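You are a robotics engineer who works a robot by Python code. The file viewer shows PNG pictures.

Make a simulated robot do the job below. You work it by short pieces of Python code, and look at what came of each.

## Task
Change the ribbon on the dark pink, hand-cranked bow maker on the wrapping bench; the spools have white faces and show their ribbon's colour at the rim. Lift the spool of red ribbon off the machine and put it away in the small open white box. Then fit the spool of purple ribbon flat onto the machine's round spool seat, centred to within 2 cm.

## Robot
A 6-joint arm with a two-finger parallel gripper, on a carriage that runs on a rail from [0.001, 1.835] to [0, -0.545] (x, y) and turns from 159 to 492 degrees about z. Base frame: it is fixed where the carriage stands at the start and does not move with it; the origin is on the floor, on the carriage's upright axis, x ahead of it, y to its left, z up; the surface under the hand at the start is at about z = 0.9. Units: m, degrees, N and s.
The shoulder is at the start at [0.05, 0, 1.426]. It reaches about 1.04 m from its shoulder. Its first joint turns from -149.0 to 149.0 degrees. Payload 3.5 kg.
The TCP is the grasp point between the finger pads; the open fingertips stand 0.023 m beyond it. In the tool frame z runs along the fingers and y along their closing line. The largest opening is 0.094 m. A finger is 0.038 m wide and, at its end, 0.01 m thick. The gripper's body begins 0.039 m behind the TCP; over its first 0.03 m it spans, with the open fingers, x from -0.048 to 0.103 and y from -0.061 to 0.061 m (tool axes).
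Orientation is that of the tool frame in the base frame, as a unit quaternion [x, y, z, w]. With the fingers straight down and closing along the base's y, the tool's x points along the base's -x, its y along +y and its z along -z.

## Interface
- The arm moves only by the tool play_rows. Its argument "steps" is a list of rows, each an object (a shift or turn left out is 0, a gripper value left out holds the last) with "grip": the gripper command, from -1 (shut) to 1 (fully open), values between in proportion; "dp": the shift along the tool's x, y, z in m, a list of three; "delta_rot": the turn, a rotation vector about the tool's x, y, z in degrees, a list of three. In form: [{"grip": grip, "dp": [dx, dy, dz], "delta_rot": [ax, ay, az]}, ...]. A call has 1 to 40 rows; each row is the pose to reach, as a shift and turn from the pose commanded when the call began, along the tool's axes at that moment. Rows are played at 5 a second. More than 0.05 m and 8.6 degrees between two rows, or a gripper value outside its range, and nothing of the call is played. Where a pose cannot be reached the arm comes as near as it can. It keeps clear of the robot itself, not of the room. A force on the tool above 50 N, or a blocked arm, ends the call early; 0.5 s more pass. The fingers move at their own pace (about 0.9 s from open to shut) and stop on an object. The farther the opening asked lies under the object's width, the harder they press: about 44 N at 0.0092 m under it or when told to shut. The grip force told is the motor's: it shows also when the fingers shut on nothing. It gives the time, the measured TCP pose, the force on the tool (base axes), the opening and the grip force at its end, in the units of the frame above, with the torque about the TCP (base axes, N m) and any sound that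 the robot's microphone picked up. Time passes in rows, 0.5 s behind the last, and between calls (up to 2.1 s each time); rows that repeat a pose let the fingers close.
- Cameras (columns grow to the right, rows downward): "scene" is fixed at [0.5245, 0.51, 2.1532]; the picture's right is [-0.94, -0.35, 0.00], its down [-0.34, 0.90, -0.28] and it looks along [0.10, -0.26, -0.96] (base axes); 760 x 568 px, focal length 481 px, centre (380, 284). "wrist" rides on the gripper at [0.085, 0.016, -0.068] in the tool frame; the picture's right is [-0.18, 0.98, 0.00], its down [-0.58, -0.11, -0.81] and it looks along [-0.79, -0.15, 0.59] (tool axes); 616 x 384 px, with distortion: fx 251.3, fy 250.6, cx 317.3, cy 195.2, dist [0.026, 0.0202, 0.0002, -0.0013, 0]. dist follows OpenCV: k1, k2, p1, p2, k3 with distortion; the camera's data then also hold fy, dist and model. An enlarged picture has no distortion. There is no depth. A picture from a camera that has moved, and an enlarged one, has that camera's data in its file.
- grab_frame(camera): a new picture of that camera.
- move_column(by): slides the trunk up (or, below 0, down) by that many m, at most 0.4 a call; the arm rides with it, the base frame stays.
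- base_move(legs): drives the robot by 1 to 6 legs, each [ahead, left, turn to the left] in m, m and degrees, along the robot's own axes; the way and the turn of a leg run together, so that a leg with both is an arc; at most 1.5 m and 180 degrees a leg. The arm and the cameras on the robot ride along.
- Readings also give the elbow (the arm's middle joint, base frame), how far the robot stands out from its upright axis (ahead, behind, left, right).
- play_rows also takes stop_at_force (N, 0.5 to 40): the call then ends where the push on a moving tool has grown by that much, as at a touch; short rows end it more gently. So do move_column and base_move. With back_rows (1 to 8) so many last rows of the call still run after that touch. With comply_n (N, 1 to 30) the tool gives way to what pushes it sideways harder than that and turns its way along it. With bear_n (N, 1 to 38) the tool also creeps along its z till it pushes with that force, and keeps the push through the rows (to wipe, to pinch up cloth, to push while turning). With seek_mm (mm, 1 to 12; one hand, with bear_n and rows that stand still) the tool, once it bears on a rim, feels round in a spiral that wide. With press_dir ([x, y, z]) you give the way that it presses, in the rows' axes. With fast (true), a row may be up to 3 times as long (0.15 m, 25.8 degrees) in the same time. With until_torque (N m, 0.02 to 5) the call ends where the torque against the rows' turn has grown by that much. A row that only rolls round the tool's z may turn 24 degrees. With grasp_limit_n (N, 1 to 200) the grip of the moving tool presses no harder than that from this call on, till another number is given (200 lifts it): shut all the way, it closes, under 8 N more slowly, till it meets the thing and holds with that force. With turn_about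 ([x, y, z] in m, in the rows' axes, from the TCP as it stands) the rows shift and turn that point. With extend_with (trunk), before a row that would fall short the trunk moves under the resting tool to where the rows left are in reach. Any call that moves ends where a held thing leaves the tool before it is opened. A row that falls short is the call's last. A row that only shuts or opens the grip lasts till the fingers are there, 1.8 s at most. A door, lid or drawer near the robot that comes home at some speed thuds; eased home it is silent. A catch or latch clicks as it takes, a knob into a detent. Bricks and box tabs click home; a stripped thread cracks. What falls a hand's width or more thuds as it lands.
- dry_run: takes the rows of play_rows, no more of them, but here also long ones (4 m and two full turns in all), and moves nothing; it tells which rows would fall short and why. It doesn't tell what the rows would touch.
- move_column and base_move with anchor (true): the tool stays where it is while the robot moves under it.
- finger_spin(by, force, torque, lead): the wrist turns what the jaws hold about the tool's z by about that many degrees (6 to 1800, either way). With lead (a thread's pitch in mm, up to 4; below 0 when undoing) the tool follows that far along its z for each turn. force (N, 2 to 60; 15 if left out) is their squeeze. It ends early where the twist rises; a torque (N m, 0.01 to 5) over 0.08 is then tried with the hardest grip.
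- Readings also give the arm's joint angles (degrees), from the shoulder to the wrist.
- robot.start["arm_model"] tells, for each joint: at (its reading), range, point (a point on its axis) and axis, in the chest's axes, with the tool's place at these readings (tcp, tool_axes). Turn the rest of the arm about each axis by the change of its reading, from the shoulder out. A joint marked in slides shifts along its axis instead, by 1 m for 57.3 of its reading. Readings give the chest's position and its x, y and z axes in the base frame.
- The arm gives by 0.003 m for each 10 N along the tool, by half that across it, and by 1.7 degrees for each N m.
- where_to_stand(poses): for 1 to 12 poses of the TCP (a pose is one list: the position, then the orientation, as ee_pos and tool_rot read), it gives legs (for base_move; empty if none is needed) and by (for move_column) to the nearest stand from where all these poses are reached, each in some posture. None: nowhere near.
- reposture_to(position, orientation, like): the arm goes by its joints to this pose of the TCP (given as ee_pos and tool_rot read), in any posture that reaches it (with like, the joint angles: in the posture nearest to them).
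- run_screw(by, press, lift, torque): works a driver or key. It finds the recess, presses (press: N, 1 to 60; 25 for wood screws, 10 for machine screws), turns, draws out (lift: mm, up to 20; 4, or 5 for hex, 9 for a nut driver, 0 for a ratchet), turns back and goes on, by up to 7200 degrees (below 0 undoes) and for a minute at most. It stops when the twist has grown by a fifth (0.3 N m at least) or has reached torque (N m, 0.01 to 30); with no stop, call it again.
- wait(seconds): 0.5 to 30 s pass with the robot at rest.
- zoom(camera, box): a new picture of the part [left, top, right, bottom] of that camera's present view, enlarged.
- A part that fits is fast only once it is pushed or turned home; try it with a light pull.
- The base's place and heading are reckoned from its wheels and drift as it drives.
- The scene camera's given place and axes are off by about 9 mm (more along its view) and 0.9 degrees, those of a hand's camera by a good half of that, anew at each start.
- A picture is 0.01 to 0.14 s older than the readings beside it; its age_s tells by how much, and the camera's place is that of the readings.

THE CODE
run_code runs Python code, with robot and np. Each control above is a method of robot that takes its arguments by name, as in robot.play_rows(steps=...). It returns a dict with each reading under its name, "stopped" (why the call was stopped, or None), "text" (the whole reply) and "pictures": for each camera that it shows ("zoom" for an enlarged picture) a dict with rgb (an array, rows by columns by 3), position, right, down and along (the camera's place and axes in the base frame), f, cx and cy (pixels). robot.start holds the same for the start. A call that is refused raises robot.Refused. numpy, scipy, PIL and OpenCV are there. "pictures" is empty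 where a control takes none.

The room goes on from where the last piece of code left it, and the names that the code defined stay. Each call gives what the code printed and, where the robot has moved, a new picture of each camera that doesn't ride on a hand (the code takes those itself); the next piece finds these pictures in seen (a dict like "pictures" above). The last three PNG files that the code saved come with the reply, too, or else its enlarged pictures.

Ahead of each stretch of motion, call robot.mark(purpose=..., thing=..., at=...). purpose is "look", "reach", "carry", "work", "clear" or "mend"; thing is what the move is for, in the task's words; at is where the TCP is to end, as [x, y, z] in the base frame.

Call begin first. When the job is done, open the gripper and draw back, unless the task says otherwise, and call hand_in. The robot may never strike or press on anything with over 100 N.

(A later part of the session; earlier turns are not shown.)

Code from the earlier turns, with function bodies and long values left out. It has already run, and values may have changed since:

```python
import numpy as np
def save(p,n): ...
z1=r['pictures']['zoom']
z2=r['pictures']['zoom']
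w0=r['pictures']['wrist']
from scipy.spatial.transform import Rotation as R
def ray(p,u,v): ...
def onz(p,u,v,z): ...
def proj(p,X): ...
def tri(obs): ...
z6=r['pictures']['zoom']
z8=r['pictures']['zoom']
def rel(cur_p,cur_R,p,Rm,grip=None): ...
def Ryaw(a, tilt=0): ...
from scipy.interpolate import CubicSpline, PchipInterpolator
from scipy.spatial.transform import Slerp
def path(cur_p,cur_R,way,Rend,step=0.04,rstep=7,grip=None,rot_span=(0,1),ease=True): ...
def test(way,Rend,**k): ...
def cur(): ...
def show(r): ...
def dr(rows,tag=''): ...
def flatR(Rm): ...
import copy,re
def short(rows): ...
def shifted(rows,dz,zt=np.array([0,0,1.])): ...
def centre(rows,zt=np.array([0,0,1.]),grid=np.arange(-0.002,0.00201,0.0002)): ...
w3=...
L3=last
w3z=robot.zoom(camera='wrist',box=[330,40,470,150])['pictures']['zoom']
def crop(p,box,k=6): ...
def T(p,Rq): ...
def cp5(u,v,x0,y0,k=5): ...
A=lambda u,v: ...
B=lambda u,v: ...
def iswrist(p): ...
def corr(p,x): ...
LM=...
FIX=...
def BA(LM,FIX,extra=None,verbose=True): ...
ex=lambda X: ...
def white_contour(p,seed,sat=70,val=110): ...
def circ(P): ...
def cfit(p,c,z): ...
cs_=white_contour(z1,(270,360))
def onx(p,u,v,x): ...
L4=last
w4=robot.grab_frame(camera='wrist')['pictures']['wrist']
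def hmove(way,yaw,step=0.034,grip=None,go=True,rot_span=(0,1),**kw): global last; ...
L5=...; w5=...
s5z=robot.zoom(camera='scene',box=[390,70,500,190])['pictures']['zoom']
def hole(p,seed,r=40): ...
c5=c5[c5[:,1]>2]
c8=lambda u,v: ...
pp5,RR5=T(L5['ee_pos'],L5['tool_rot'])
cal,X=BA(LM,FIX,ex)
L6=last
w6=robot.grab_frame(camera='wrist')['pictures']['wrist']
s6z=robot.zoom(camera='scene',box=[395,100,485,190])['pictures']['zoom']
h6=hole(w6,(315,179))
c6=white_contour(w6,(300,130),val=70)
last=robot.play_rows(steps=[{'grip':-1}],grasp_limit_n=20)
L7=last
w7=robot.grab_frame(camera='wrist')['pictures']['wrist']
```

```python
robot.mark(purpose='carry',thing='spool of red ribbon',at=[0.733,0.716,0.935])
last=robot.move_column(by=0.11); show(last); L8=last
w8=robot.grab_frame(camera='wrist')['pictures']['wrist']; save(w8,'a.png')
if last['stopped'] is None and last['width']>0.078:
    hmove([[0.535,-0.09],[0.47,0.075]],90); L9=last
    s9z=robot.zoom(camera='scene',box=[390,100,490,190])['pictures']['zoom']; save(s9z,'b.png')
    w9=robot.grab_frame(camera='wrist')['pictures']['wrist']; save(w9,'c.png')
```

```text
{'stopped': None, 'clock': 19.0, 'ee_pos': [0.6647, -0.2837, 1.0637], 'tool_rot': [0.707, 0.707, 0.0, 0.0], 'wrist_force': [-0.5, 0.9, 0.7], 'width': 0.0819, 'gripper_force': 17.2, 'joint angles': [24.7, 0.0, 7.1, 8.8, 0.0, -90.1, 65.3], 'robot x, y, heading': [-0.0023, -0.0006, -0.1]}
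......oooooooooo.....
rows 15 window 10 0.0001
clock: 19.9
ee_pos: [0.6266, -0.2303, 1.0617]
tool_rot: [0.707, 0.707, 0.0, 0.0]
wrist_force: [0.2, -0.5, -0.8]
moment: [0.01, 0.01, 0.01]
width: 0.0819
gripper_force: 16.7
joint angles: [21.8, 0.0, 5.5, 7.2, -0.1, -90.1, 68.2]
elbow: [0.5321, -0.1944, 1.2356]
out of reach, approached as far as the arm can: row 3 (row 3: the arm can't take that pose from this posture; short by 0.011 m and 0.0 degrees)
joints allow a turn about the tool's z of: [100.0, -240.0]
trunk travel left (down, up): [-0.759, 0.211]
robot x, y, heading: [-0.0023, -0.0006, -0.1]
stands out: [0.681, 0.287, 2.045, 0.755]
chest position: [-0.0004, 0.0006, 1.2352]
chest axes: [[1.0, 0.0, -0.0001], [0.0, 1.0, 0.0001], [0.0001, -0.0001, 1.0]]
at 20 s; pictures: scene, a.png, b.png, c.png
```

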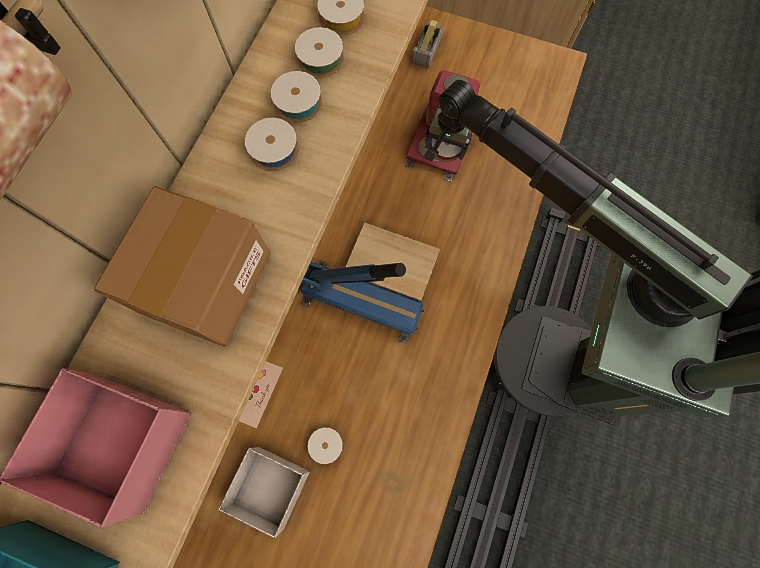

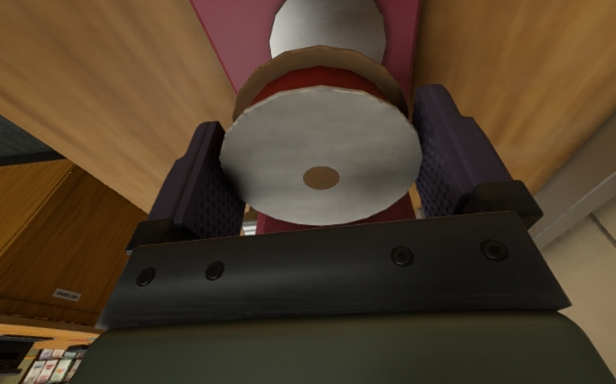

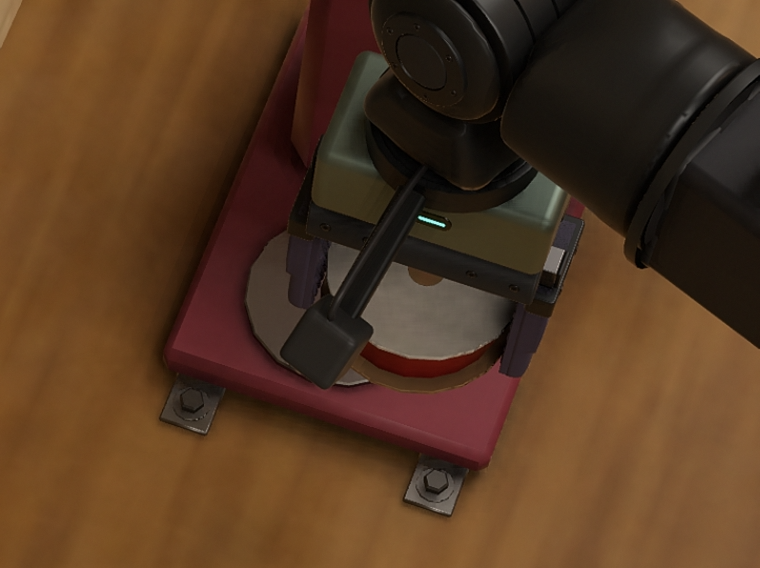

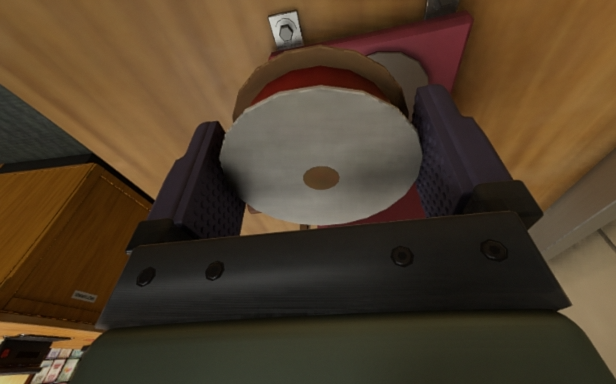

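```python
def path2(cur_p,cur_R,way,Rend,step=0.03,acc=0.006,rstep=6,grip=None,rot_span=(0,1)):
    pts=np.array([cur_p]+[np.array(w,float) for w in way])
    d=np.r_[0,np.cumsum(np.linalg.norm(np.diff(pts,axis=0),axis=1))]
    tt=np.linspace(0,d[-1],400)
    P=CubicSpline(d,pts,bc_type='natural')(tt) if len(pts)>2 else pts[0]+np.outer(tt/d[-1],pts[1]-pts[0])
    L=np.r_[0,np.cumsum(np.linalg.norm(np.diff(P,axis=0),axis=1))]
    ang=np.degrees((cur_R.inv()*Rend).magnitude())
    for n in range(1,41):
        i=np.arange(1,n+1);w=np.minimum(step,acc*np.minimum(i,n+1-i))
        if w.sum()>=L[-1] and ang*w.max()/w.sum()/(rot_span[1]-rot_span[0])<=rstep: break
    fr=np.cumsum(w)/w.sum()
    sl=Slerp([0,1],R.concatenate([cur_R,Rend]));rows=[];ab=[]
    for f in fr:
        p=np.array([np.interp(f*L[-1],L,P[:,k]) for k in range(3)])
        g=float(np.clip((f-rot_span[0])/(rot_span[1]-rot_span[0]),0,1))
        rows.append(rel(cur_p,cur_R,p,sl(g),grip));ab.append(p)
    return rows,np.array(ab)
def hmove(way,yaw,step=0.03,acc=0.006,grip=None,go=True,rot_span=(0,1),start=None,**kw):
    global last
    cp,cR=cur();cRf=flatR(cR)
    if start is not None: cp=np.array([start[0],start[1],cp[2]])
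    Rend=cRf if yaw is None else Ryaw(yaw)
    rows,ab=path2(cp,cRf,[[w[0],w[1],cp[2]] for w in way],Rend,step=step,acc=acc,grip=grip,rot_span=rot_span)
    n,dz=centre(rows,grid=np.arange(-0.003,0.00301,0.0002));print('rows',len(rows),'window',n,round(dz,5))
    if n<3: print('no window');return None
    rows=shifted(rows,dz)
    if go:
        last=robot.play_rows(steps=rows,**kw);show(last)
        print([l for l in last['text'].split('\n') if 'reach' in l or 'sound' in l or 'heard' in l or 'stop' in l])
    return ab
hmove([[0.535,-0.085],[0.47,0.075]],90); L10=last
s9z=robot.zoom(camera='scene',box=[390,100,490,190])['pictures']['zoom']; save(s9z,'b.png')
w10=robot.grab_frame(camera='wrist')['pictures']['wrist']; save(w10,'c.png')
```

```text
........................ooooooo
rows 16 window 7 0.0024
{'stopped': 'stopped in row 7: the held thing left the tool; the commanded pose is now the measured one', 'clock': 21.6, 'ee_pos': [0.5738, -0.1519, 1.0634], 'tool_rot': [0.707, 0.707, -0.001, 0.003], 'wrist_force': [-0.4, -0.1, -0.1], 'width': 0.0695, 'gripper_force': 0.1, 'joint angles': [16.2, 0.0, 3.3, 5.0, -0.4, -89.8, 73.8], 'robot x, y, heading': [-0.0023, -0.0006, -0.1]}
['stopped in row 7: the held thing left the tool; the commanded pose is now the measured one']
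at 22 s; pictures: scene, b.png, c.png
```

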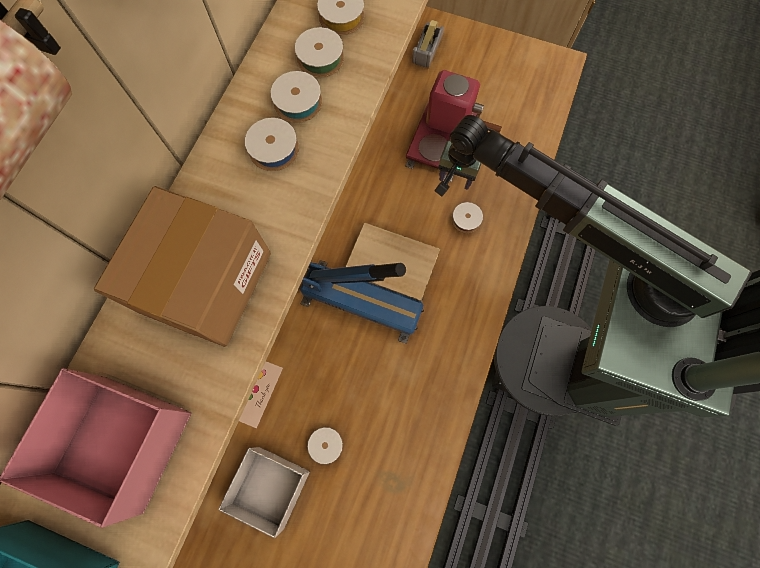

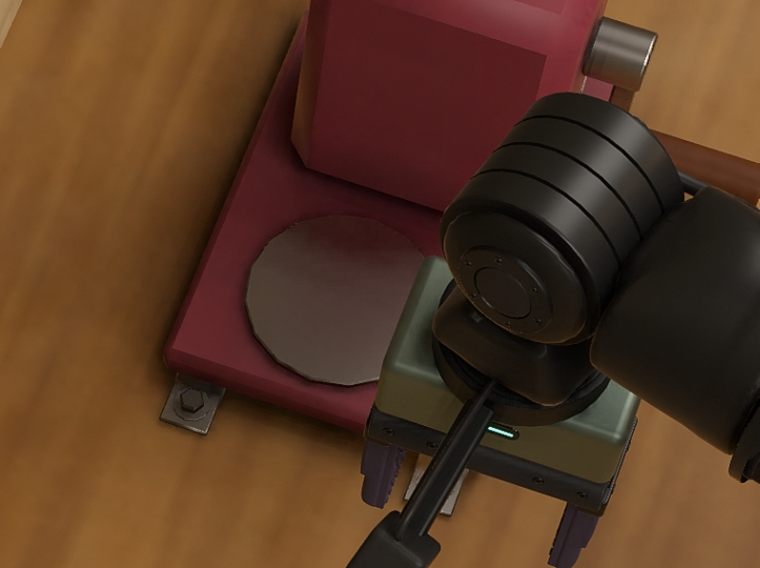

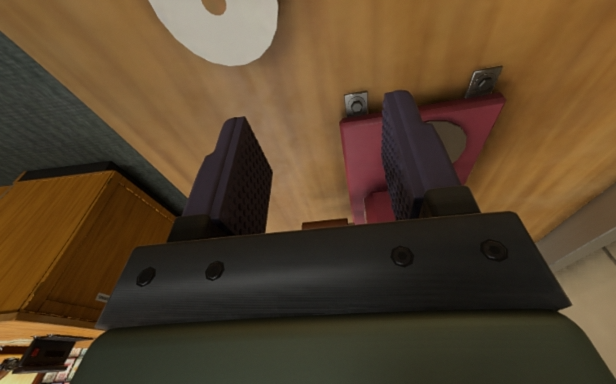

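```python
print(last['text'])
s10=robot.zoom(camera='scene',box=[420,170,510,260])['pictures']['zoom']; save(s10,'a.png')
w10z=robot.zoom(camera='wrist',box=[130,0,310,100])['pictures']['zoom']; save(w10z,'b.png')
crop(w9,(200,30,460,240),3).save('c.png')
print([hole(p,(321,178)) for p in (w7,w8,w9)])
```

```text
clock: 21.6
ee_pos: [0.5738, -0.1519, 1.0634]
tool_rot: [0.707, 0.707, -0.001, 0.003]
wrist_force: [-0.4, -0.1, -0.1]
moment: [-0.04, 0.0, 0.0]
width: 0.0695
gripper_force: 0.1
joint angles: [16.2, 0.0, 3.3, 5.0, -0.4, -89.8, 73.8]
elbow: [0.4775, -0.1236, 1.2349]
joints allow a turn about the tool's z of: [90.0, -240.0]
trunk travel left (down, up): [-0.76, 0.21]
robot x, y, heading: [-0.0023, -0.0006, -0.1]
stands out: [0.621, 0.287, 2.045, 0.755]
chest position: [-0.0006, 0.0009, 1.2346]
chest axes: [[1.0, 0.0, 0.0005], [0.0, 1.0, -0.0007], [-0.0005, 0.0007, 1.0]]
stopped in row 7: the held thing left the tool; the commanded pose is now the measured one
[(np.float64(320.8888888888889), np.float64(177.66666666666666), 702), (np.float64(320.82003129890455), np.float64(177.62754303599374), 639), (np.float64(320.84069400630915), np.float64(177.56624605678235), 634)]
at 25 s; pictures: a.png, b.png, c.png
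```

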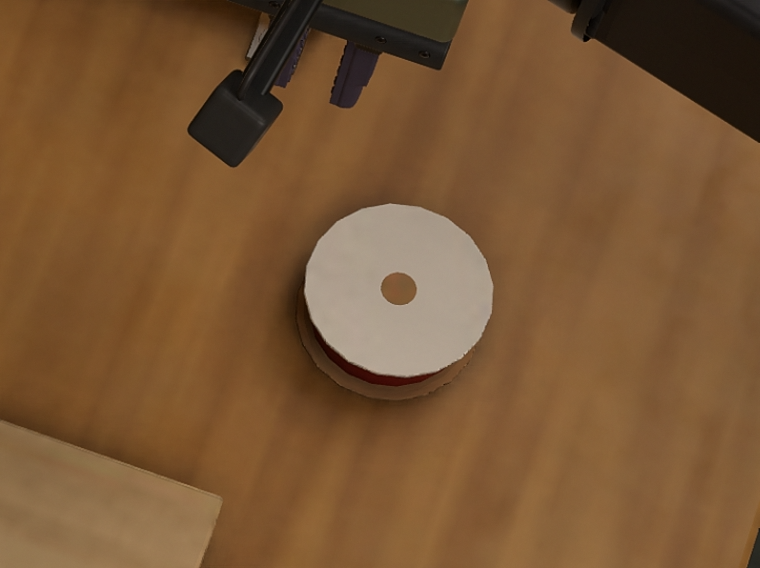

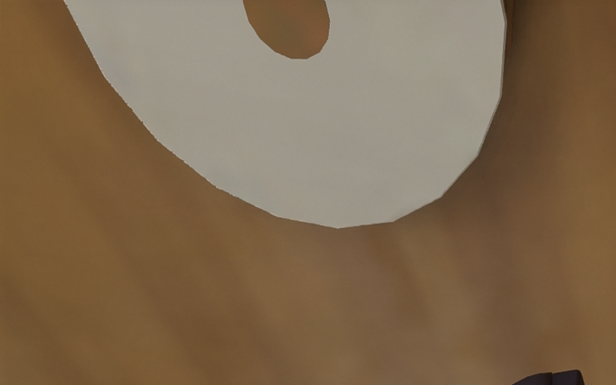

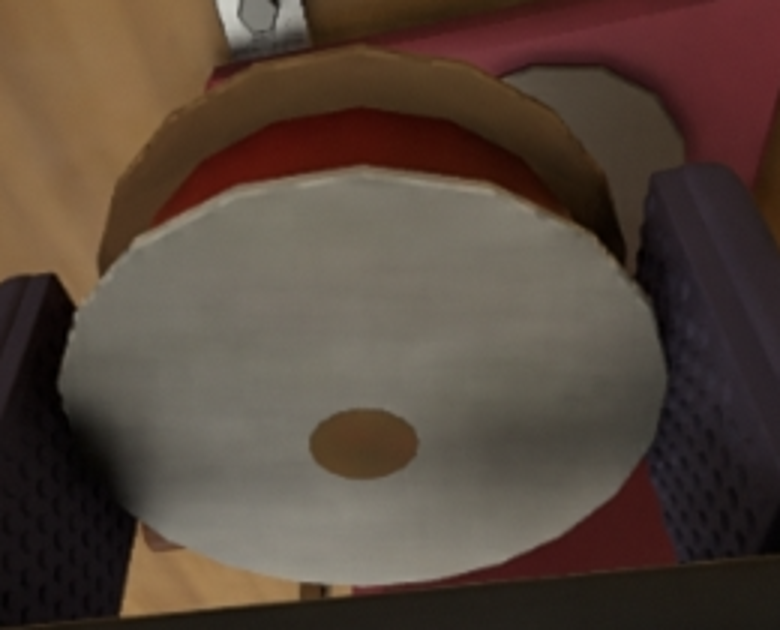

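```python
c10=white_contour(s10,(360,260));cw10=white_contour(w10z,(330,150),val=80);cw10=cw10[cw10[:,1]>2]
for z in (0.92,0.925,0.93,0.935): print(z,cfit(s10,c10,z),cfit(w10z,cw10,z))
bot=np.repeat([(296,318),(303,350),(325,378),(355,395),(392,400),(428,394),(458,374)],3,0)
for z in (0.895,0.9,0.905): print('bot',z,cfit(s10,bot,z))
seat=np.repeat([(246,298),(252,330),(275,362),(308,381),(347,386),(379,379),(249,270),(273,238),(300,221),(335,214),(375,219),(408,236)],3,0)
seatw=np.repeat([(271,40),(272,25),(279,10),(286,1),(375,1),(381,12),(385,32),(385,47)],3,0)
for z in (0.918,0.922,0.926): print('seat',z,cfit(s9z,seat,z),cfit(w8,seatw,z))
r=robot.grab_frame(camera='wrist'); print(r['text']); save(r['pictures']['wrist'],'a.png')
```

```text
0.92 (array([ 0.5102, -0.1245,  0.0416]), np.float64(0.00021186832713685855)) (array([ 0.5092, -0.1238,  0.0428]), np.float64(0.013668691356903294))
0.925 (array([ 0.5103, -0.1219,  0.0415]), np.float64(0.0002110056579965225)) (array([ 0.511 , -0.1226,  0.0418]), np.float64(0.01334465154996592))
0.93 (array([ 0.5104, -0.1193,  0.0413]), np.float64(0.00021014298944934203)) (array([ 0.5129, -0.1213,  0.0407]), np.float64(0.013020608498440254))
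0.935 (array([ 0.5105, -0.1167,  0.0411]), np.float64(0.0002092803214965493)) (array([ 0.5148, -0.1201,  0.0397]), np.float64(0.012696566623533394))
bot 0.895 (array([ 0.5106, -0.1219,  0.0411]), np.float64(0.000394655740324427))
bot 0.9 (array([ 0.5107, -0.1194,  0.041 ]), np.float64(0.00039308056976158543))
bot 0.905 (array([ 0.5107, -0.1169,  0.0408]), np.float64(0.0003915053060123715))
seat 0.918 (array([ 0.6705, -0.2999,  0.0462]), np.float64(0.0005198853960295806)) (array([ 0.6712, -0.2999,  0.0453]), np.float64(0.0003723481959895004))
seat 0.922 (array([ 0.6701, -0.2973,  0.046 ]), np.float64(0.0005181861183363231)) (array([ 0.6713, -0.298 ,  0.0445]), np.float64(0.0003652340714135296))
seat 0.926 (array([ 0.6696, -0.2947,  0.0459]), np.float64(0.00051648683988164)) (array([ 0.6715, -0.2962,  0.0436]), np.float64(0.000358124823670517))
taken
at 25 s; pictures: a.png
```

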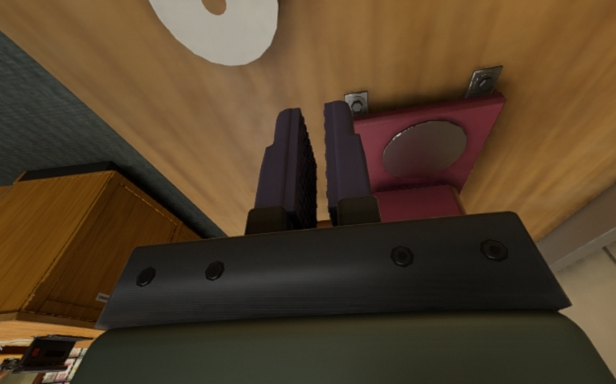

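```python
def Mcam(p):
    M=np.array([p['right'],p['down'],p['along']],float).T;U,_,Vt=np.linalg.svd(M);return R.from_matrix(U@Vt)
prs=[(w3,L3),(w4,L4),(w5,L5),(w6,L6),(w7,L7),(w0,robot.start)]
Rm=R.concatenate([R.from_quat(l['tool_rot']).inv()*Mcam(p) for p,l in prs]).mean()
tm=np.array([R.from_quat(l['tool_rot']).inv().apply(np.array(p['position'])-l['ee_pos']) for p,l in prs]);print(tm);tm=np.median(tm,0)
def pose_of(p):
    Rt=Mcam(p)*Rm.inv();return np.array(p['position'])-Rt.apply(tm),Rt
def cur(): return pose_of(robot.grab_frame(camera='wrist')['pictures']['wrist'])
print(cur()[0],cur()[1].as_quat())
def hmove(way,yaw,step=0.03,acc=0.006,grip=None,go=True,rot_span=(0,1),start=None,**kw):
    global last
    cp,cR=cur();cRf=flatR(cR)
    if start is not None: cp=np.array([start[0],start[1],cp[2]])
    Rend=cRf if yaw is None else Ryaw(yaw)
    rows,ab=path2(cp,cRf,[[w[0],w[1],cp[2]] for w in way],Rend,step=step,acc=acc,grip=grip,rot_span=rot_span)
    n,dz=centre(rows,grid=np.arange(-0.005,0.00501,0.0002));print('from',cp,'rows',len(rows),'window',n,round(dz,5))
    if n<3: print('no window');return None
    rows=shifted(rows,dz)
    if go:
        last=robot.play_rows(steps=rows,**kw);show(last)
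        print([l for l in last['text'].split('\n') if 'reach' in l or 'sound' in l or 'heard' in l or 'stop' in l])
    return ab
robot.mark(purpose='mend',thing='spool of red ribbon',at=[0.5105,-0.122,0.922])
hmove([[0.5105,-0.122]],90,grip=1)
```

```text
[[ 0.0832  0.0154 -0.0685]
 [ 0.0851  0.0159 -0.0682]
 [ 0.0847  0.0176 -0.0674]
 [ 0.0859  0.0149 -0.0678]
 [ 0.0859  0.0147 -0.0677]
 [ 0.0852  0.0156 -0.0678]]
[ 0.5754 -0.1536  1.0641] [-0.7069 -0.7073  0.001  -0.0028]
...............oooooooooooooooooo..................
from [ 0.5754 -0.1536  1.0641] rows 7 window 18 -0.0003
{'stopped': None, 'clock': 26.5, 'ee_pos': [0.5085, -0.121, 1.0622], 'tool_rot': [0.707, 0.707, -0.002, 0.003], 'wrist_force': [0.2, 0.4, 0.8], 'width': 0.0937, 'gripper_force': 0.0, 'joint angles': [14.7, 0.0, 1.3, 2.9, -0.3, -89.8, 75.3], 'robot x, y, heading': [-0.0023, -0.0006, -0.1]}
[]
at 27 s; pictures: scene
```

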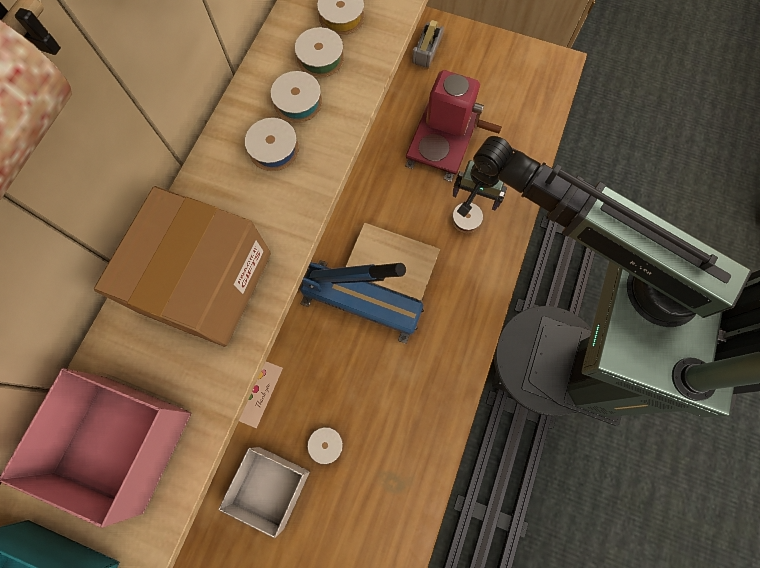

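```python
w11=robot.grab_frame(camera='wrist')['pictures']['wrist']; save(w11,'a.png')
p11,R11=pose_of(w11);print(p11,R11.as_matrix())
h=hole(w11,tuple(np.round(proj(corr(w11,cal),[0.5105,-0.122,0.926])).astype(int)));print(h)
for z in (0.922,0.926,0.93):
    P=onz(corr(w11,cal),h[0],h[1],z);print(P,P-p11)
s11=robot.zoom(camera='scene',box=[435,155,525,245])['pictures']['zoom']; save(s11,'b.png')
for q in [(0.019,-0.047,0.023),(0.019,0.047,0.023)]: print(proj(corr(s11,cal),p11+R11.apply(q)))
```

```text
[ 0.5093 -0.1211  1.0645] [[ 0.0002  1.      0.0042]
 [ 1.     -0.0002 -0.0072]
 [-0.0072  0.0042 -1.    ]]
(np.float64(318.633423180593), np.float64(34.3989218328841), 371)
[ 0.5101 -0.123   0.922 ] [ 0.0008 -0.0018 -0.1425]
[ 0.5103 -0.1214  0.926 ] [ 0.001  -0.0002 -0.1385]
[ 0.5105 -0.1198  0.93  ] [ 0.0012  0.0014 -0.1345]
[452.544  339.0572]
[230.3967 262.938 ]
at 27 s; pictures: a.png, b.png
```

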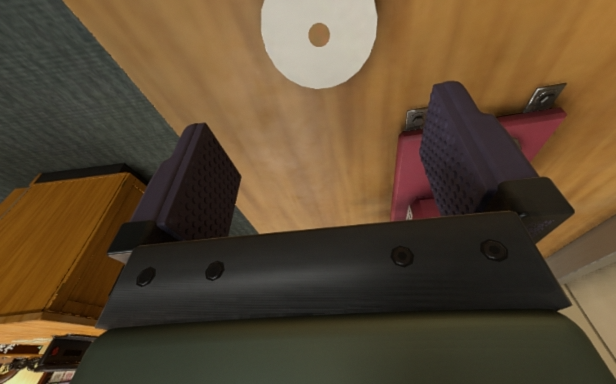

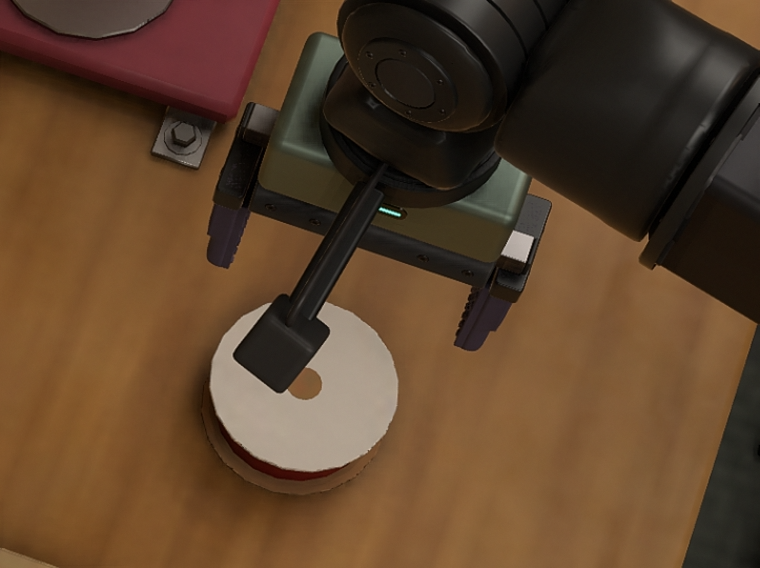

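```python
last=robot.move_column(by=-0.108); show(last)
last=robot.move_column(by=-0.036,stop_at_force=3); print(last['text']); L12=last
w12=robot.grab_frame(camera='wrist')['pictures']['wrist']; save(w12,'a.png')
s12=robot.zoom(camera='scene',box=[430,170,520,250])['pictures']['zoom']; save(s12,'b.png')
```

```text
{'stopped': None, 'clock': 28.1, 'ee_pos': [0.5086, -0.1221, 0.9527], 'tool_rot': [0.707, 0.707, -0.002, 0.003], 'wrist_force': [0.0, 0.8, -0.5], 'width': 0.0937, 'gripper_force': 0.1, 'joint angles': [14.7, 0.0, 1.3, 2.9, -0.3, -89.8, 75.3], 'robot x, y, heading': [-0.0023, -0.0006, -0.1]}
clock: 30.8
ee_pos: [0.5073, -0.1215, 0.9224]
tool_rot: [0.707, 0.707, 0.0, 0.0]
wrist_force: [1.7, 0.2, 36.6]
moment: [0.01, 0.09, -0.01]
width: 0.0933
gripper_force: 0.1
joint angles: [14.9, 0.0, 1.3, 3.0, 0.0, -90.1, 75.1]
elbow: [0.4134, -0.0966, 1.0919]
trunk travel left (down, up): [-0.619, 0.351]
robot x, y, heading: [-0.0023, -0.0006, -0.1]
stands out: [0.568, 0.287, 2.045, 0.755]
chest position: [-0.0012, -0.0003, 1.0949]
chest axes: [[1.0, 0.0001, 0.0015], [-0.0001, 1.0, -0.0004], [-0.0015, 0.0004, 1.0]]
stopped: the force on the tool changed by as much as was asked; the commanded pose is now the measured one
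at 31 s; pictures: scene, a.png, b.png
```

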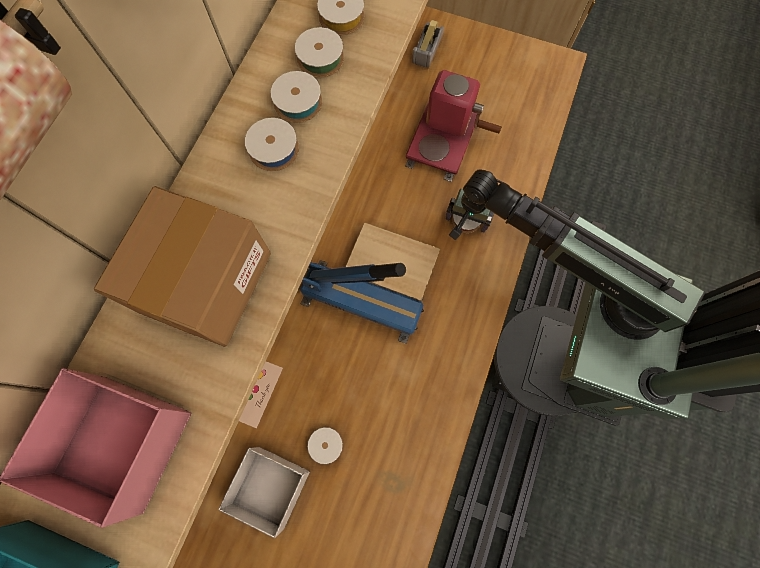

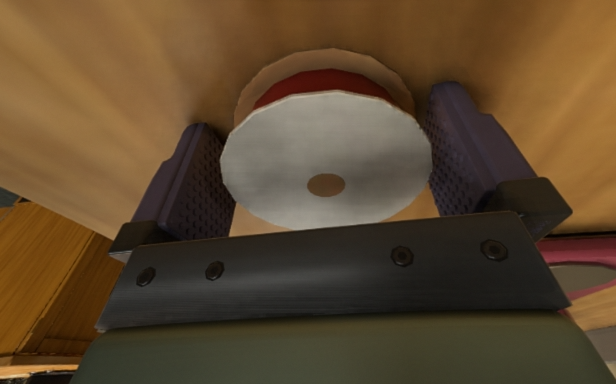

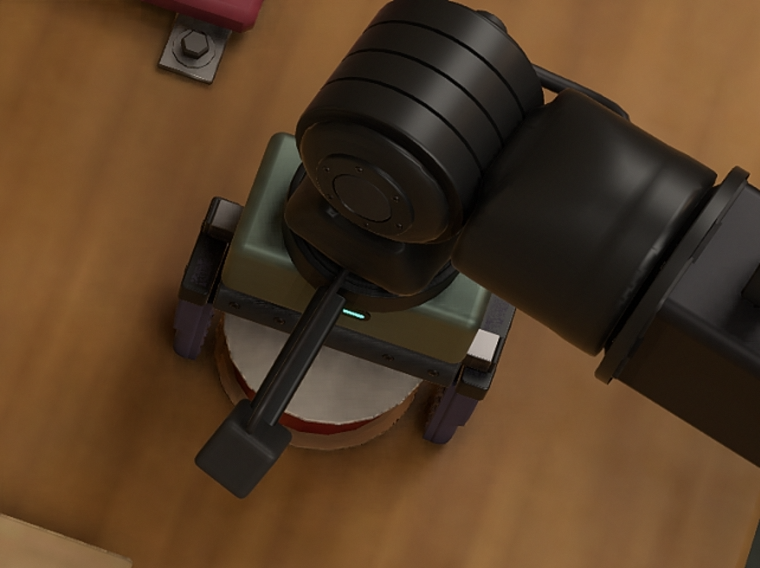

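```python
last=robot.move_column(by=0.002); print(last['text'])
```

```text
clock: 31.4
ee_pos: [0.5097, -0.1219, 0.9238]
tool_rot: [0.707, 0.707, 0.0, 0.0]
wrist_force: [-0.4, 0.2, 0.0]
moment: [0.0, 0.02, -0.03]
width: 0.0938
gripper_force: 0.1
joint angles: [14.9, 0.0, 1.3, 2.9, 0.0, -90.0, 75.1]
elbow: [0.4122, -0.0948, 1.0959]
trunk travel left (down, up): [-0.621, 0.349]
robot x, y, heading: [-0.0023, -0.0006, -0.1]
stands out: [0.57, 0.287, 2.045, 0.755]
chest position: [0.001, 0.0004, 1.0945]
chest axes: [[1.0, 0.0, -0.0002], [0.0, 1.0, 0.0001], [0.0002, -0.0001, 1.0]]
at 31 s; pictures: scene
```

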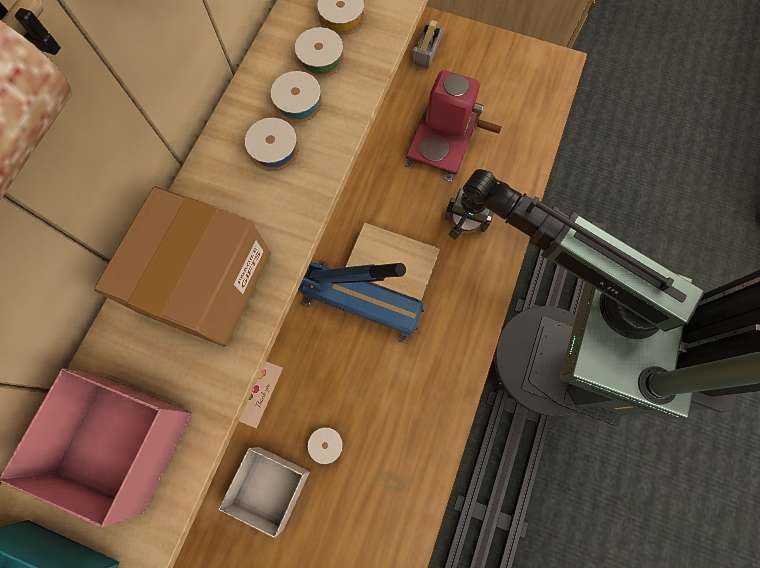

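```python
last=robot.play_rows(steps=[{'grip':-1}],grasp_limit_n=38); show(last)
w13=robot.grab_frame(camera='wrist')['pictures']['wrist']; save(w13,'a.png')
if 0.078<last['width']<0.085:
    robot.mark(purpose='carry',thing='spool of red ribbon',at=[0.733,0.716,0.928])
    last=robot.move_column(by=0.126); show(last)
    w14=robot.grab_frame(camera='wrist')['pictures']['wrist']; save(w14,'b.png')
    print(hole(w13,(321,184)),hole(w14,(321,184)))
```

```text
{'stopped': None, 'clock': 32.7, 'ee_pos': [0.5091, -0.123, 0.9243], 'tool_rot': [0.707, 0.707, 0.0, 0.0], 'wrist_force': [0.4, -0.2, 0.1], 'width': 0.0823, 'gripper_force': 34.5, 'joint angles': [14.9, 0.0, 1.4, 3.0, 0.0, -90.0, 75.1], 'robot x, y, heading': [-0.0023, -0.0006, -0.1]}
{'stopped': None, 'clock': 34.4, 'ee_pos': [0.5082, -0.1212, 1.0503], 'tool_rot': [0.707, 0.707, 0.0, 0.0], 'wrist_force': [-0.1, 0.5, -0.2], 'width': 0.0823, 'gripper_force': 35.1, 'joint angles': [14.9, 0.0, 1.4, 3.0, 0.0, -90.0, 75.1], 'robot x, y, heading': [-0.0023, -0.0006, -0.1]}
(np.float64(321.0348837209302), np.float64(184.0872093023256), 688) (np.float64(320.9970717423133), np.float64(184.06588579795022), 683)
at 34 s; pictures: scene, a.png, b.png
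```

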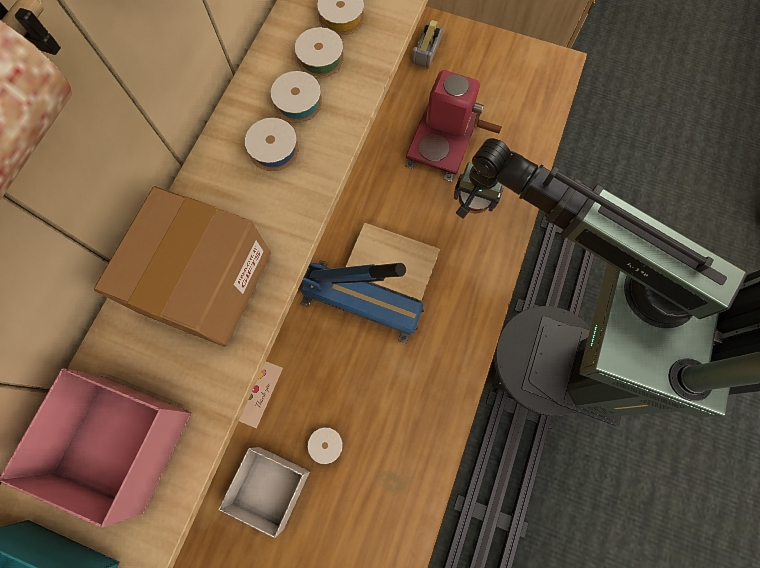

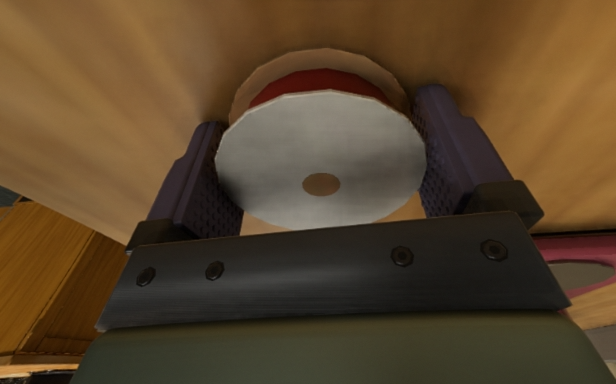

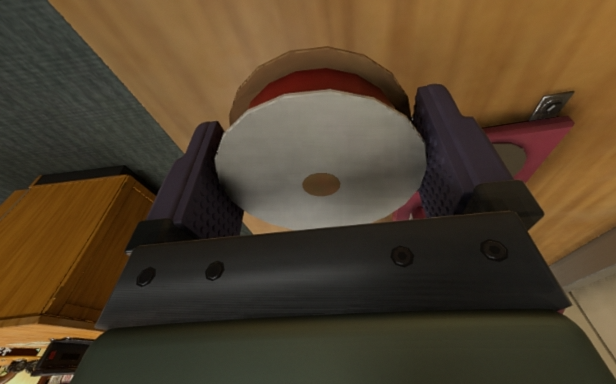

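```python
C=lambda p:corr(p,cal)
hr=tri([(C(z6),385,245),(C(z8),150,240)]);print(hr, tri([(C(z6),447,287),(C(z8),68,175)]))
def ony(p,u,v,y):
    d=ray(p,u,v); o=np.array(p['position']); return o+d*(y-o[1])/d[1]
print('tip',ony(C(z6),526,235,0.206),ony(C(z6),551,235,0.206))
robot.mark(purpose='carry',thing='spool of red ribbon',at=[0.733,0.716,0.928])
last=robot.base_move(legs=[[0,0.27,0]]); print(last['text'])
w15=robot.grab_frame(camera='wrist')['pictures']['wrist']; save(w15,'b.png');print(hole(w15,(321,184)))
```

```text
(array([0.6668, 0.2061, 1.1759]), [array([ 0.7, -0.1]), array([1. , 0.3])]) (array([0.632, 0.214, 1.176]), [array([ 4.4, -0.3]), array([7.6, 3.1])])
tip [0.6028 0.206  1.256 ] [0.5924 0.206  1.2669]
clock: 36.5
ee_pos: [0.5085, 0.1439, 1.0489]
tool_rot: [0.708, 0.707, 0.0, 0.0]
wrist_force: [-0.4, 0.4, -0.7]
moment: [0.0, 0.0, 0.01]
width: 0.0823
gripper_force: 34.9
joint angles: [14.8, 0.0, 1.4, 3.0, 0.0, -90.0, 75.1]
elbow: [0.4114, 0.1698, 1.2219]
trunk travel left (down, up): [-0.747, 0.223]
robot x, y, heading: [0.002, 0.267, -0.1]
stands out: [0.565, 0.287, 1.778, 1.022]
chest position: [0.0012, 0.2683, 1.2218]
chest axes: [[1.0, -0.0016, 0.0], [0.0016, 1.0, -0.0002], [0.0, 0.0002, 1.0]]
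(np.float64(321.0318379160637), np.float64(184.06512301013024), 691)
at 37 s; pictures: scene, b.png
```

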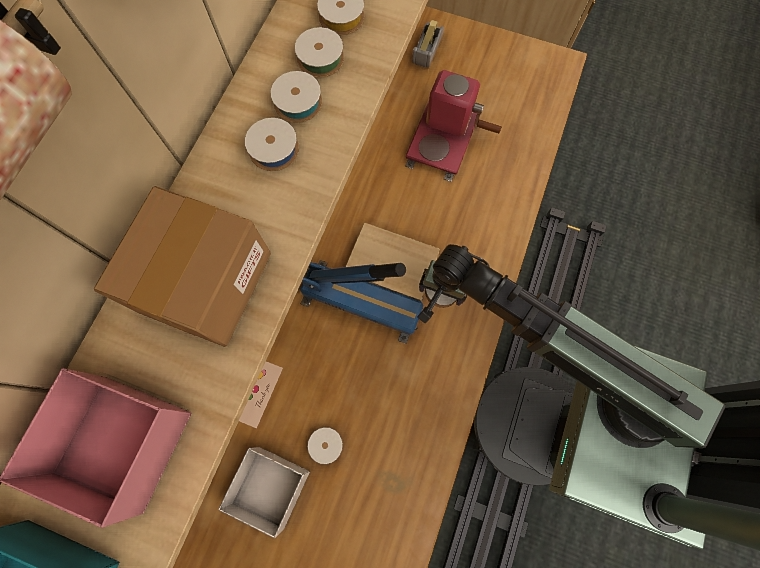

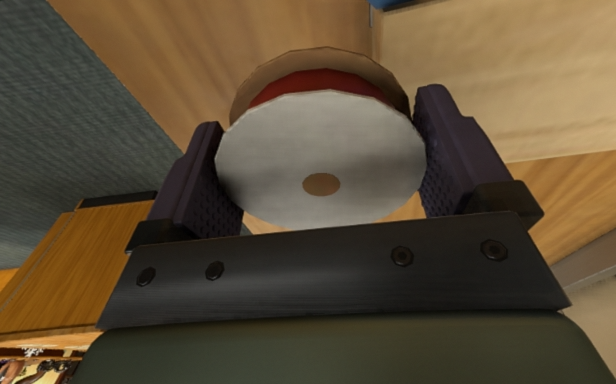

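```python
w15=robot.grab_frame(camera='wrist')['pictures']['wrist']
print('bc3 predicted',proj(C(w15),X['bc3'])); crop(w15,(350,0,430,50),8).save('a.png')
bx=np.array([onz(C(z2),*q,1.0) for q in [(224,184),(428,284),(323,521),(112,415)]]);print(bx,bx.mean(0))
print([np.degrees(np.arctan2(*(bx[j]-bx[i])[1::-1])) for i,j in ((1,0),(2,3),(1,2),(0,3))])
ab=hmove([[0.497,0.27],[0.555,0.47],[bx.mean(0)[0],bx.mean(0)[1]]],87.4,go=False);print(ab[:,:2].T)
```

```text
bc3 predicted [378.9392  15.962 ]
[[0.796  0.6442 1.    ]
 [0.6599 0.6514 1.    ]
 [0.6649 0.7876 1.    ]
 [0.8015 0.7813 1.    ]] [0.7306 0.7161 1.    ]
[np.float64(-3.044896317174907), np.float64(-2.6559003447688867), np.float64(87.89345256354746), np.float64(87.71769739647874)]
............................oooo...................
from [0.5106 0.1452 1.0495] rows 26 window 4 0.0009
[[0.5096 0.5076 0.5048 0.5014 0.4983 0.4969 0.498  0.5016 0.5074 0.5151
  0.5246 0.5355 0.5476 0.5609 0.5752 0.5903 0.6062 0.6228 0.6399 0.6575
  0.6754 0.6937 0.7084 0.7195 0.7269 0.7306]
 [0.1509 0.1624 0.1796 0.2026 0.2314 0.2604 0.2894 0.3182 0.3466 0.3746
  0.4021 0.429  0.4553 0.4812 0.5064 0.5312 0.5555 0.5793 0.6028 0.6259
  0.6487 0.6713 0.6893 0.7027 0.7117 0.7161]]
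at 37 s; pictures: scene, a.png
```

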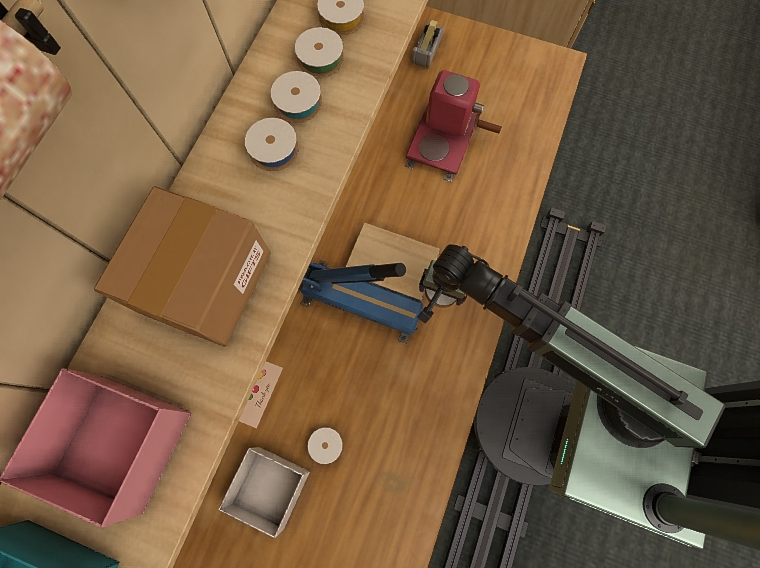

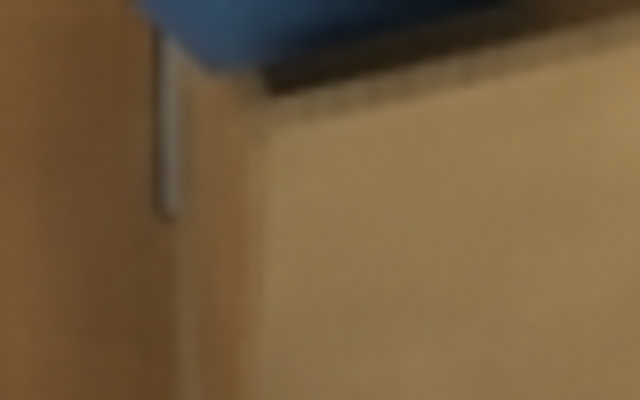

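```python
def bad_rows(rows):
    t=short(rows); return [] if t=='ok' else [int(v) for v in re.findall(r'\d+',t)]
def level_at(dx,dy,guess=0.):
    def ok(dz): return 3 not in bad_rows([{'dp':[dx,dy,guess]},{'dp':[dx,dy,guess]},{'dp':[dx,dy,dz]}])
    assert ok(guess)
    out=[]
    for sg in (-1,1):
        a,b=guess,guess+sg*0.008
        for _ in range(8):
            m=(a+b)/2
            if ok(m): a=m
            else: b=m
        out.append(a)
    return np.mean(out),out[1]-out[0]
pts=[(0,0),(0.15,0),(0.15,0.15),(0,0.15),(0.4,0.1),(0.55,0.2)]
res=[level_at(*q) for q in pts];print(np.array(res)*1000)
```

```text
[[-0.25    5.9375]
 [-0.6562  5.75  ]
 [-1.4063  5.6875]
 [-0.75    5.75  ]
 [-1.0938  5.875 ]
 [ 0.3594  5.9688]]
at 37 s; pictures: scene
```

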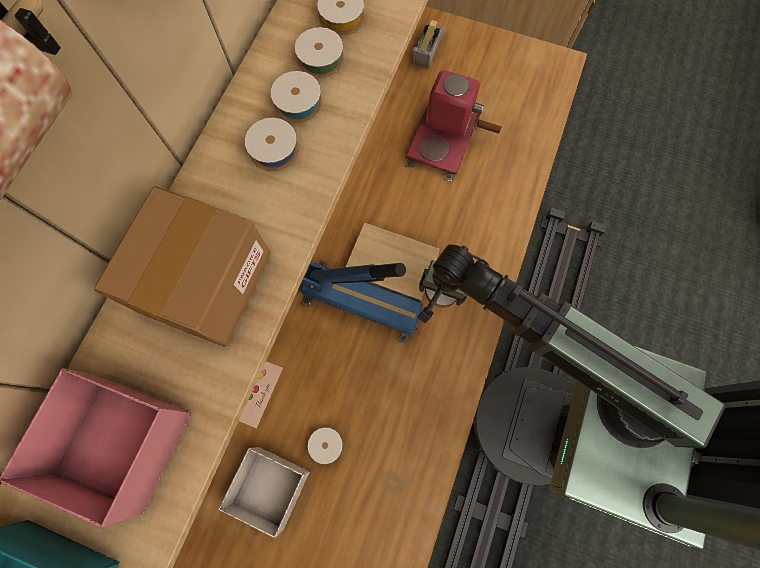

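```python
def level_row(row,guess=0.):
    def mk(dz): return {'dp':[row['dp'][0],row['dp'][1],float(dz)],'delta_rot':row['delta_rot']}
    def ok(dz): return 3 not in bad_rows([mk(guess),mk(guess),mk(dz)])
    if not ok(guess):
        for g in (0.002,-0.002,0.004,-0.004):
            guess=g
            if ok(g): break
        else: raise RuntimeError('no level')
    out=[]
    for sg in (-1,1):
        a,b=guess,guess+sg*0.007
        for _ in range(7):
            m=(a+b)/2
            if ok(m): a=m
            else: b=m
        out.append(a)
    return np.mean(out)
def plan(way,yaw,step=0.03,acc=0.006,grip=None,rot_span=(0,1),start=None):
    cp,cR=cur();cRf=flatR(cR)
    if start is not None: cp=np.array([start[0],start[1],cp[2]])
    Rend=cRf if yaw is None else Ryaw(yaw)
    rows,ab=path2(cp,cRf,[[w[0],w[1],cp[2]] for w in way],Rend,step=step,acc=acc,grip=grip,rot_span=rot_span)
    idx=sorted(set([0,len(rows)-1]+list(range(2,len(rows)-1,2))));lv=[];g=0.
    for i in idx: g=level_row(rows[i],g);lv.append(g)
    for i,r_ in enumerate(rows): r_['dp'][2]=float(np.interp(i,idx,lv))
    print('from',cp,'levels mm',np.round(np.array(lv)*1000,2))
    n,dz=centre(rows,grid=np.arange(-0.002,0.00201,0.0002));print('rows',len(rows),'window',n,round(dz,5))
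    return shifted(rows,dz),n
def play(rows,**kw):
    global last
    last=robot.play_rows(steps=rows,**kw);show(last)
    print([l for l in last['text'].split('\n') if 'reach' in l or 'sound' in l or 'heard' in l or 'stop' in l])
rows,n=plan([[0.497,0.27],[0.555,0.47],[0.7306,0.7161]],87.5)
if n>=7: play(rows)
```

```text
from [0.5106 0.1452 1.0495] levels mm [-0.05  0.25  0.77 -0.63 -1.2  -1.07 -1.26 -0.36 -1.09 -0.46 -0.36  0.36
  0.6   0.66]
.....................
rows 26 window 0 0
at 37 s; pictures: scene
```

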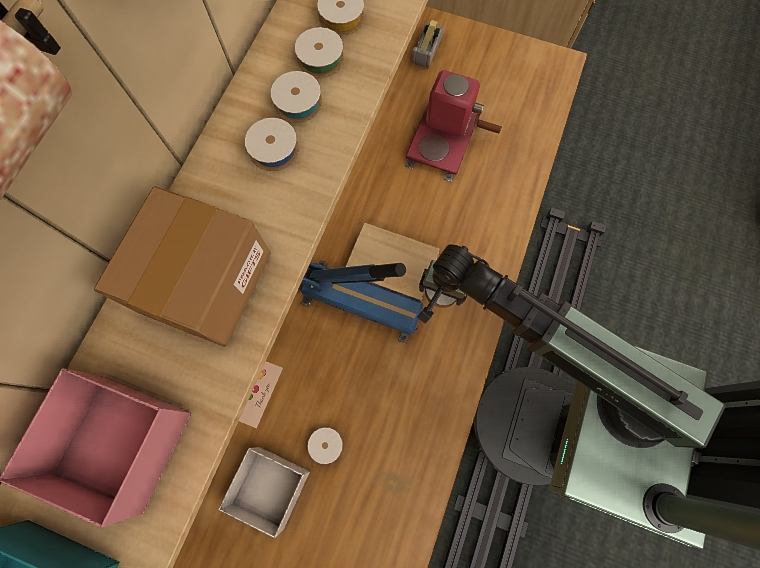

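```python
import time
def plan(way,yaw,step=0.03,acc=0.006,grip=None,rot_span=(0,1),start=None,ks=np.arange(-0.003,0.0031,0.001),grid=np.arange(-0.003,0.00301,0.0003)):
    cp,cR=cur();cRf=flatR(cR)
    if start is not None: cp=np.array([start[0],start[1],cp[2]])
    Rend=cRf if yaw is None else Ryaw(yaw)
    rows0,ab=path2(cp,cRf,[[w[0],w[1],cp[2]] for w in way],Rend,step=step,acc=acc,grip=grip,rot_span=rot_span)
    e=ab[-1]-cp;fr=(ab-cp)@e/(e@e);best=None
    for k in ks:
        rows=copy.deepcopy(rows0)
        for r_,f in zip(rows,fr): r_['dp'][2]+=float(k*f)
        print('%+.4f'%k,end=' ');n,dz=centre(rows,grid=grid)
        sc_=n-abs(k)*100
        if best is None or sc_>best[0]: best=(sc_,n,k,dz,shifted(rows,dz))
    print('from',cp,'rows',len(rows0),best[:4])
    return best[4],best[1]
t0=time.time()
rows,n=plan([[0.497,0.27],[0.555,0.47],[0.7306,0.7161]],87.5);print(time.time()-t0)
```

```text
-0.0030 .....................
-0.0020 .....................
-0.0010 ..............o......
+0.0000 ............ooo......
+0.0010 ..........oooo.......
+0.0020 ........oooooo.......
+0.0030 ......ooooooo........
from [0.5106 0.1452 1.0495] rows 26 (np.float64(6.7), 7, np.float64(0.003), np.float64(-0.0003000000000000008))
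82.94061398506165
at 37 s; pictures: scene
```

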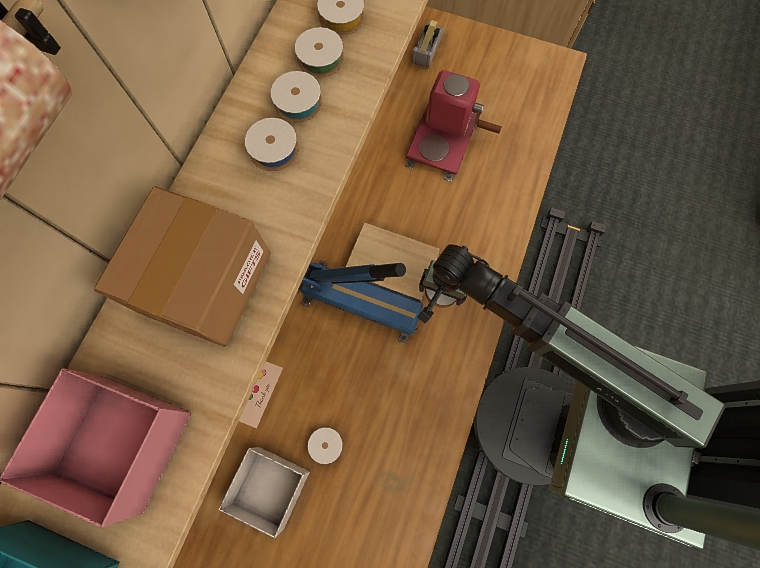

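```python
play(rows)
w16=robot.grab_frame(camera='wrist')['pictures']['wrist']; save(w16,'b.png');print(hole(w16,(321,184)))
```

```text
{'stopped': None, 'clock': 38.8, 'ee_pos': [0.5014, 0.3305, 1.05], 'tool_rot': [0.711, 0.703, 0.0, -0.003], 'wrist_force': [0.0, 0.3, -0.3], 'width': 0.0824, 'gripper_force': 35.5, 'joint angles': [-7.9, 0.0, 0.8, 2.4, 0.2, -90.2, 98.4], 'robot x, y, heading': [-0.0002, 0.2696, -0.1]}
["out of reach, approached as far as the arm can: row 9 (row 9: the arm can't take that pose from this posture; short by 0.02 m and 0.0 degrees)"]
(np.float64(320.86357039187226), np.float64(184.03193033381712), 689)
at 39 s; pictures: scene, b.png
```

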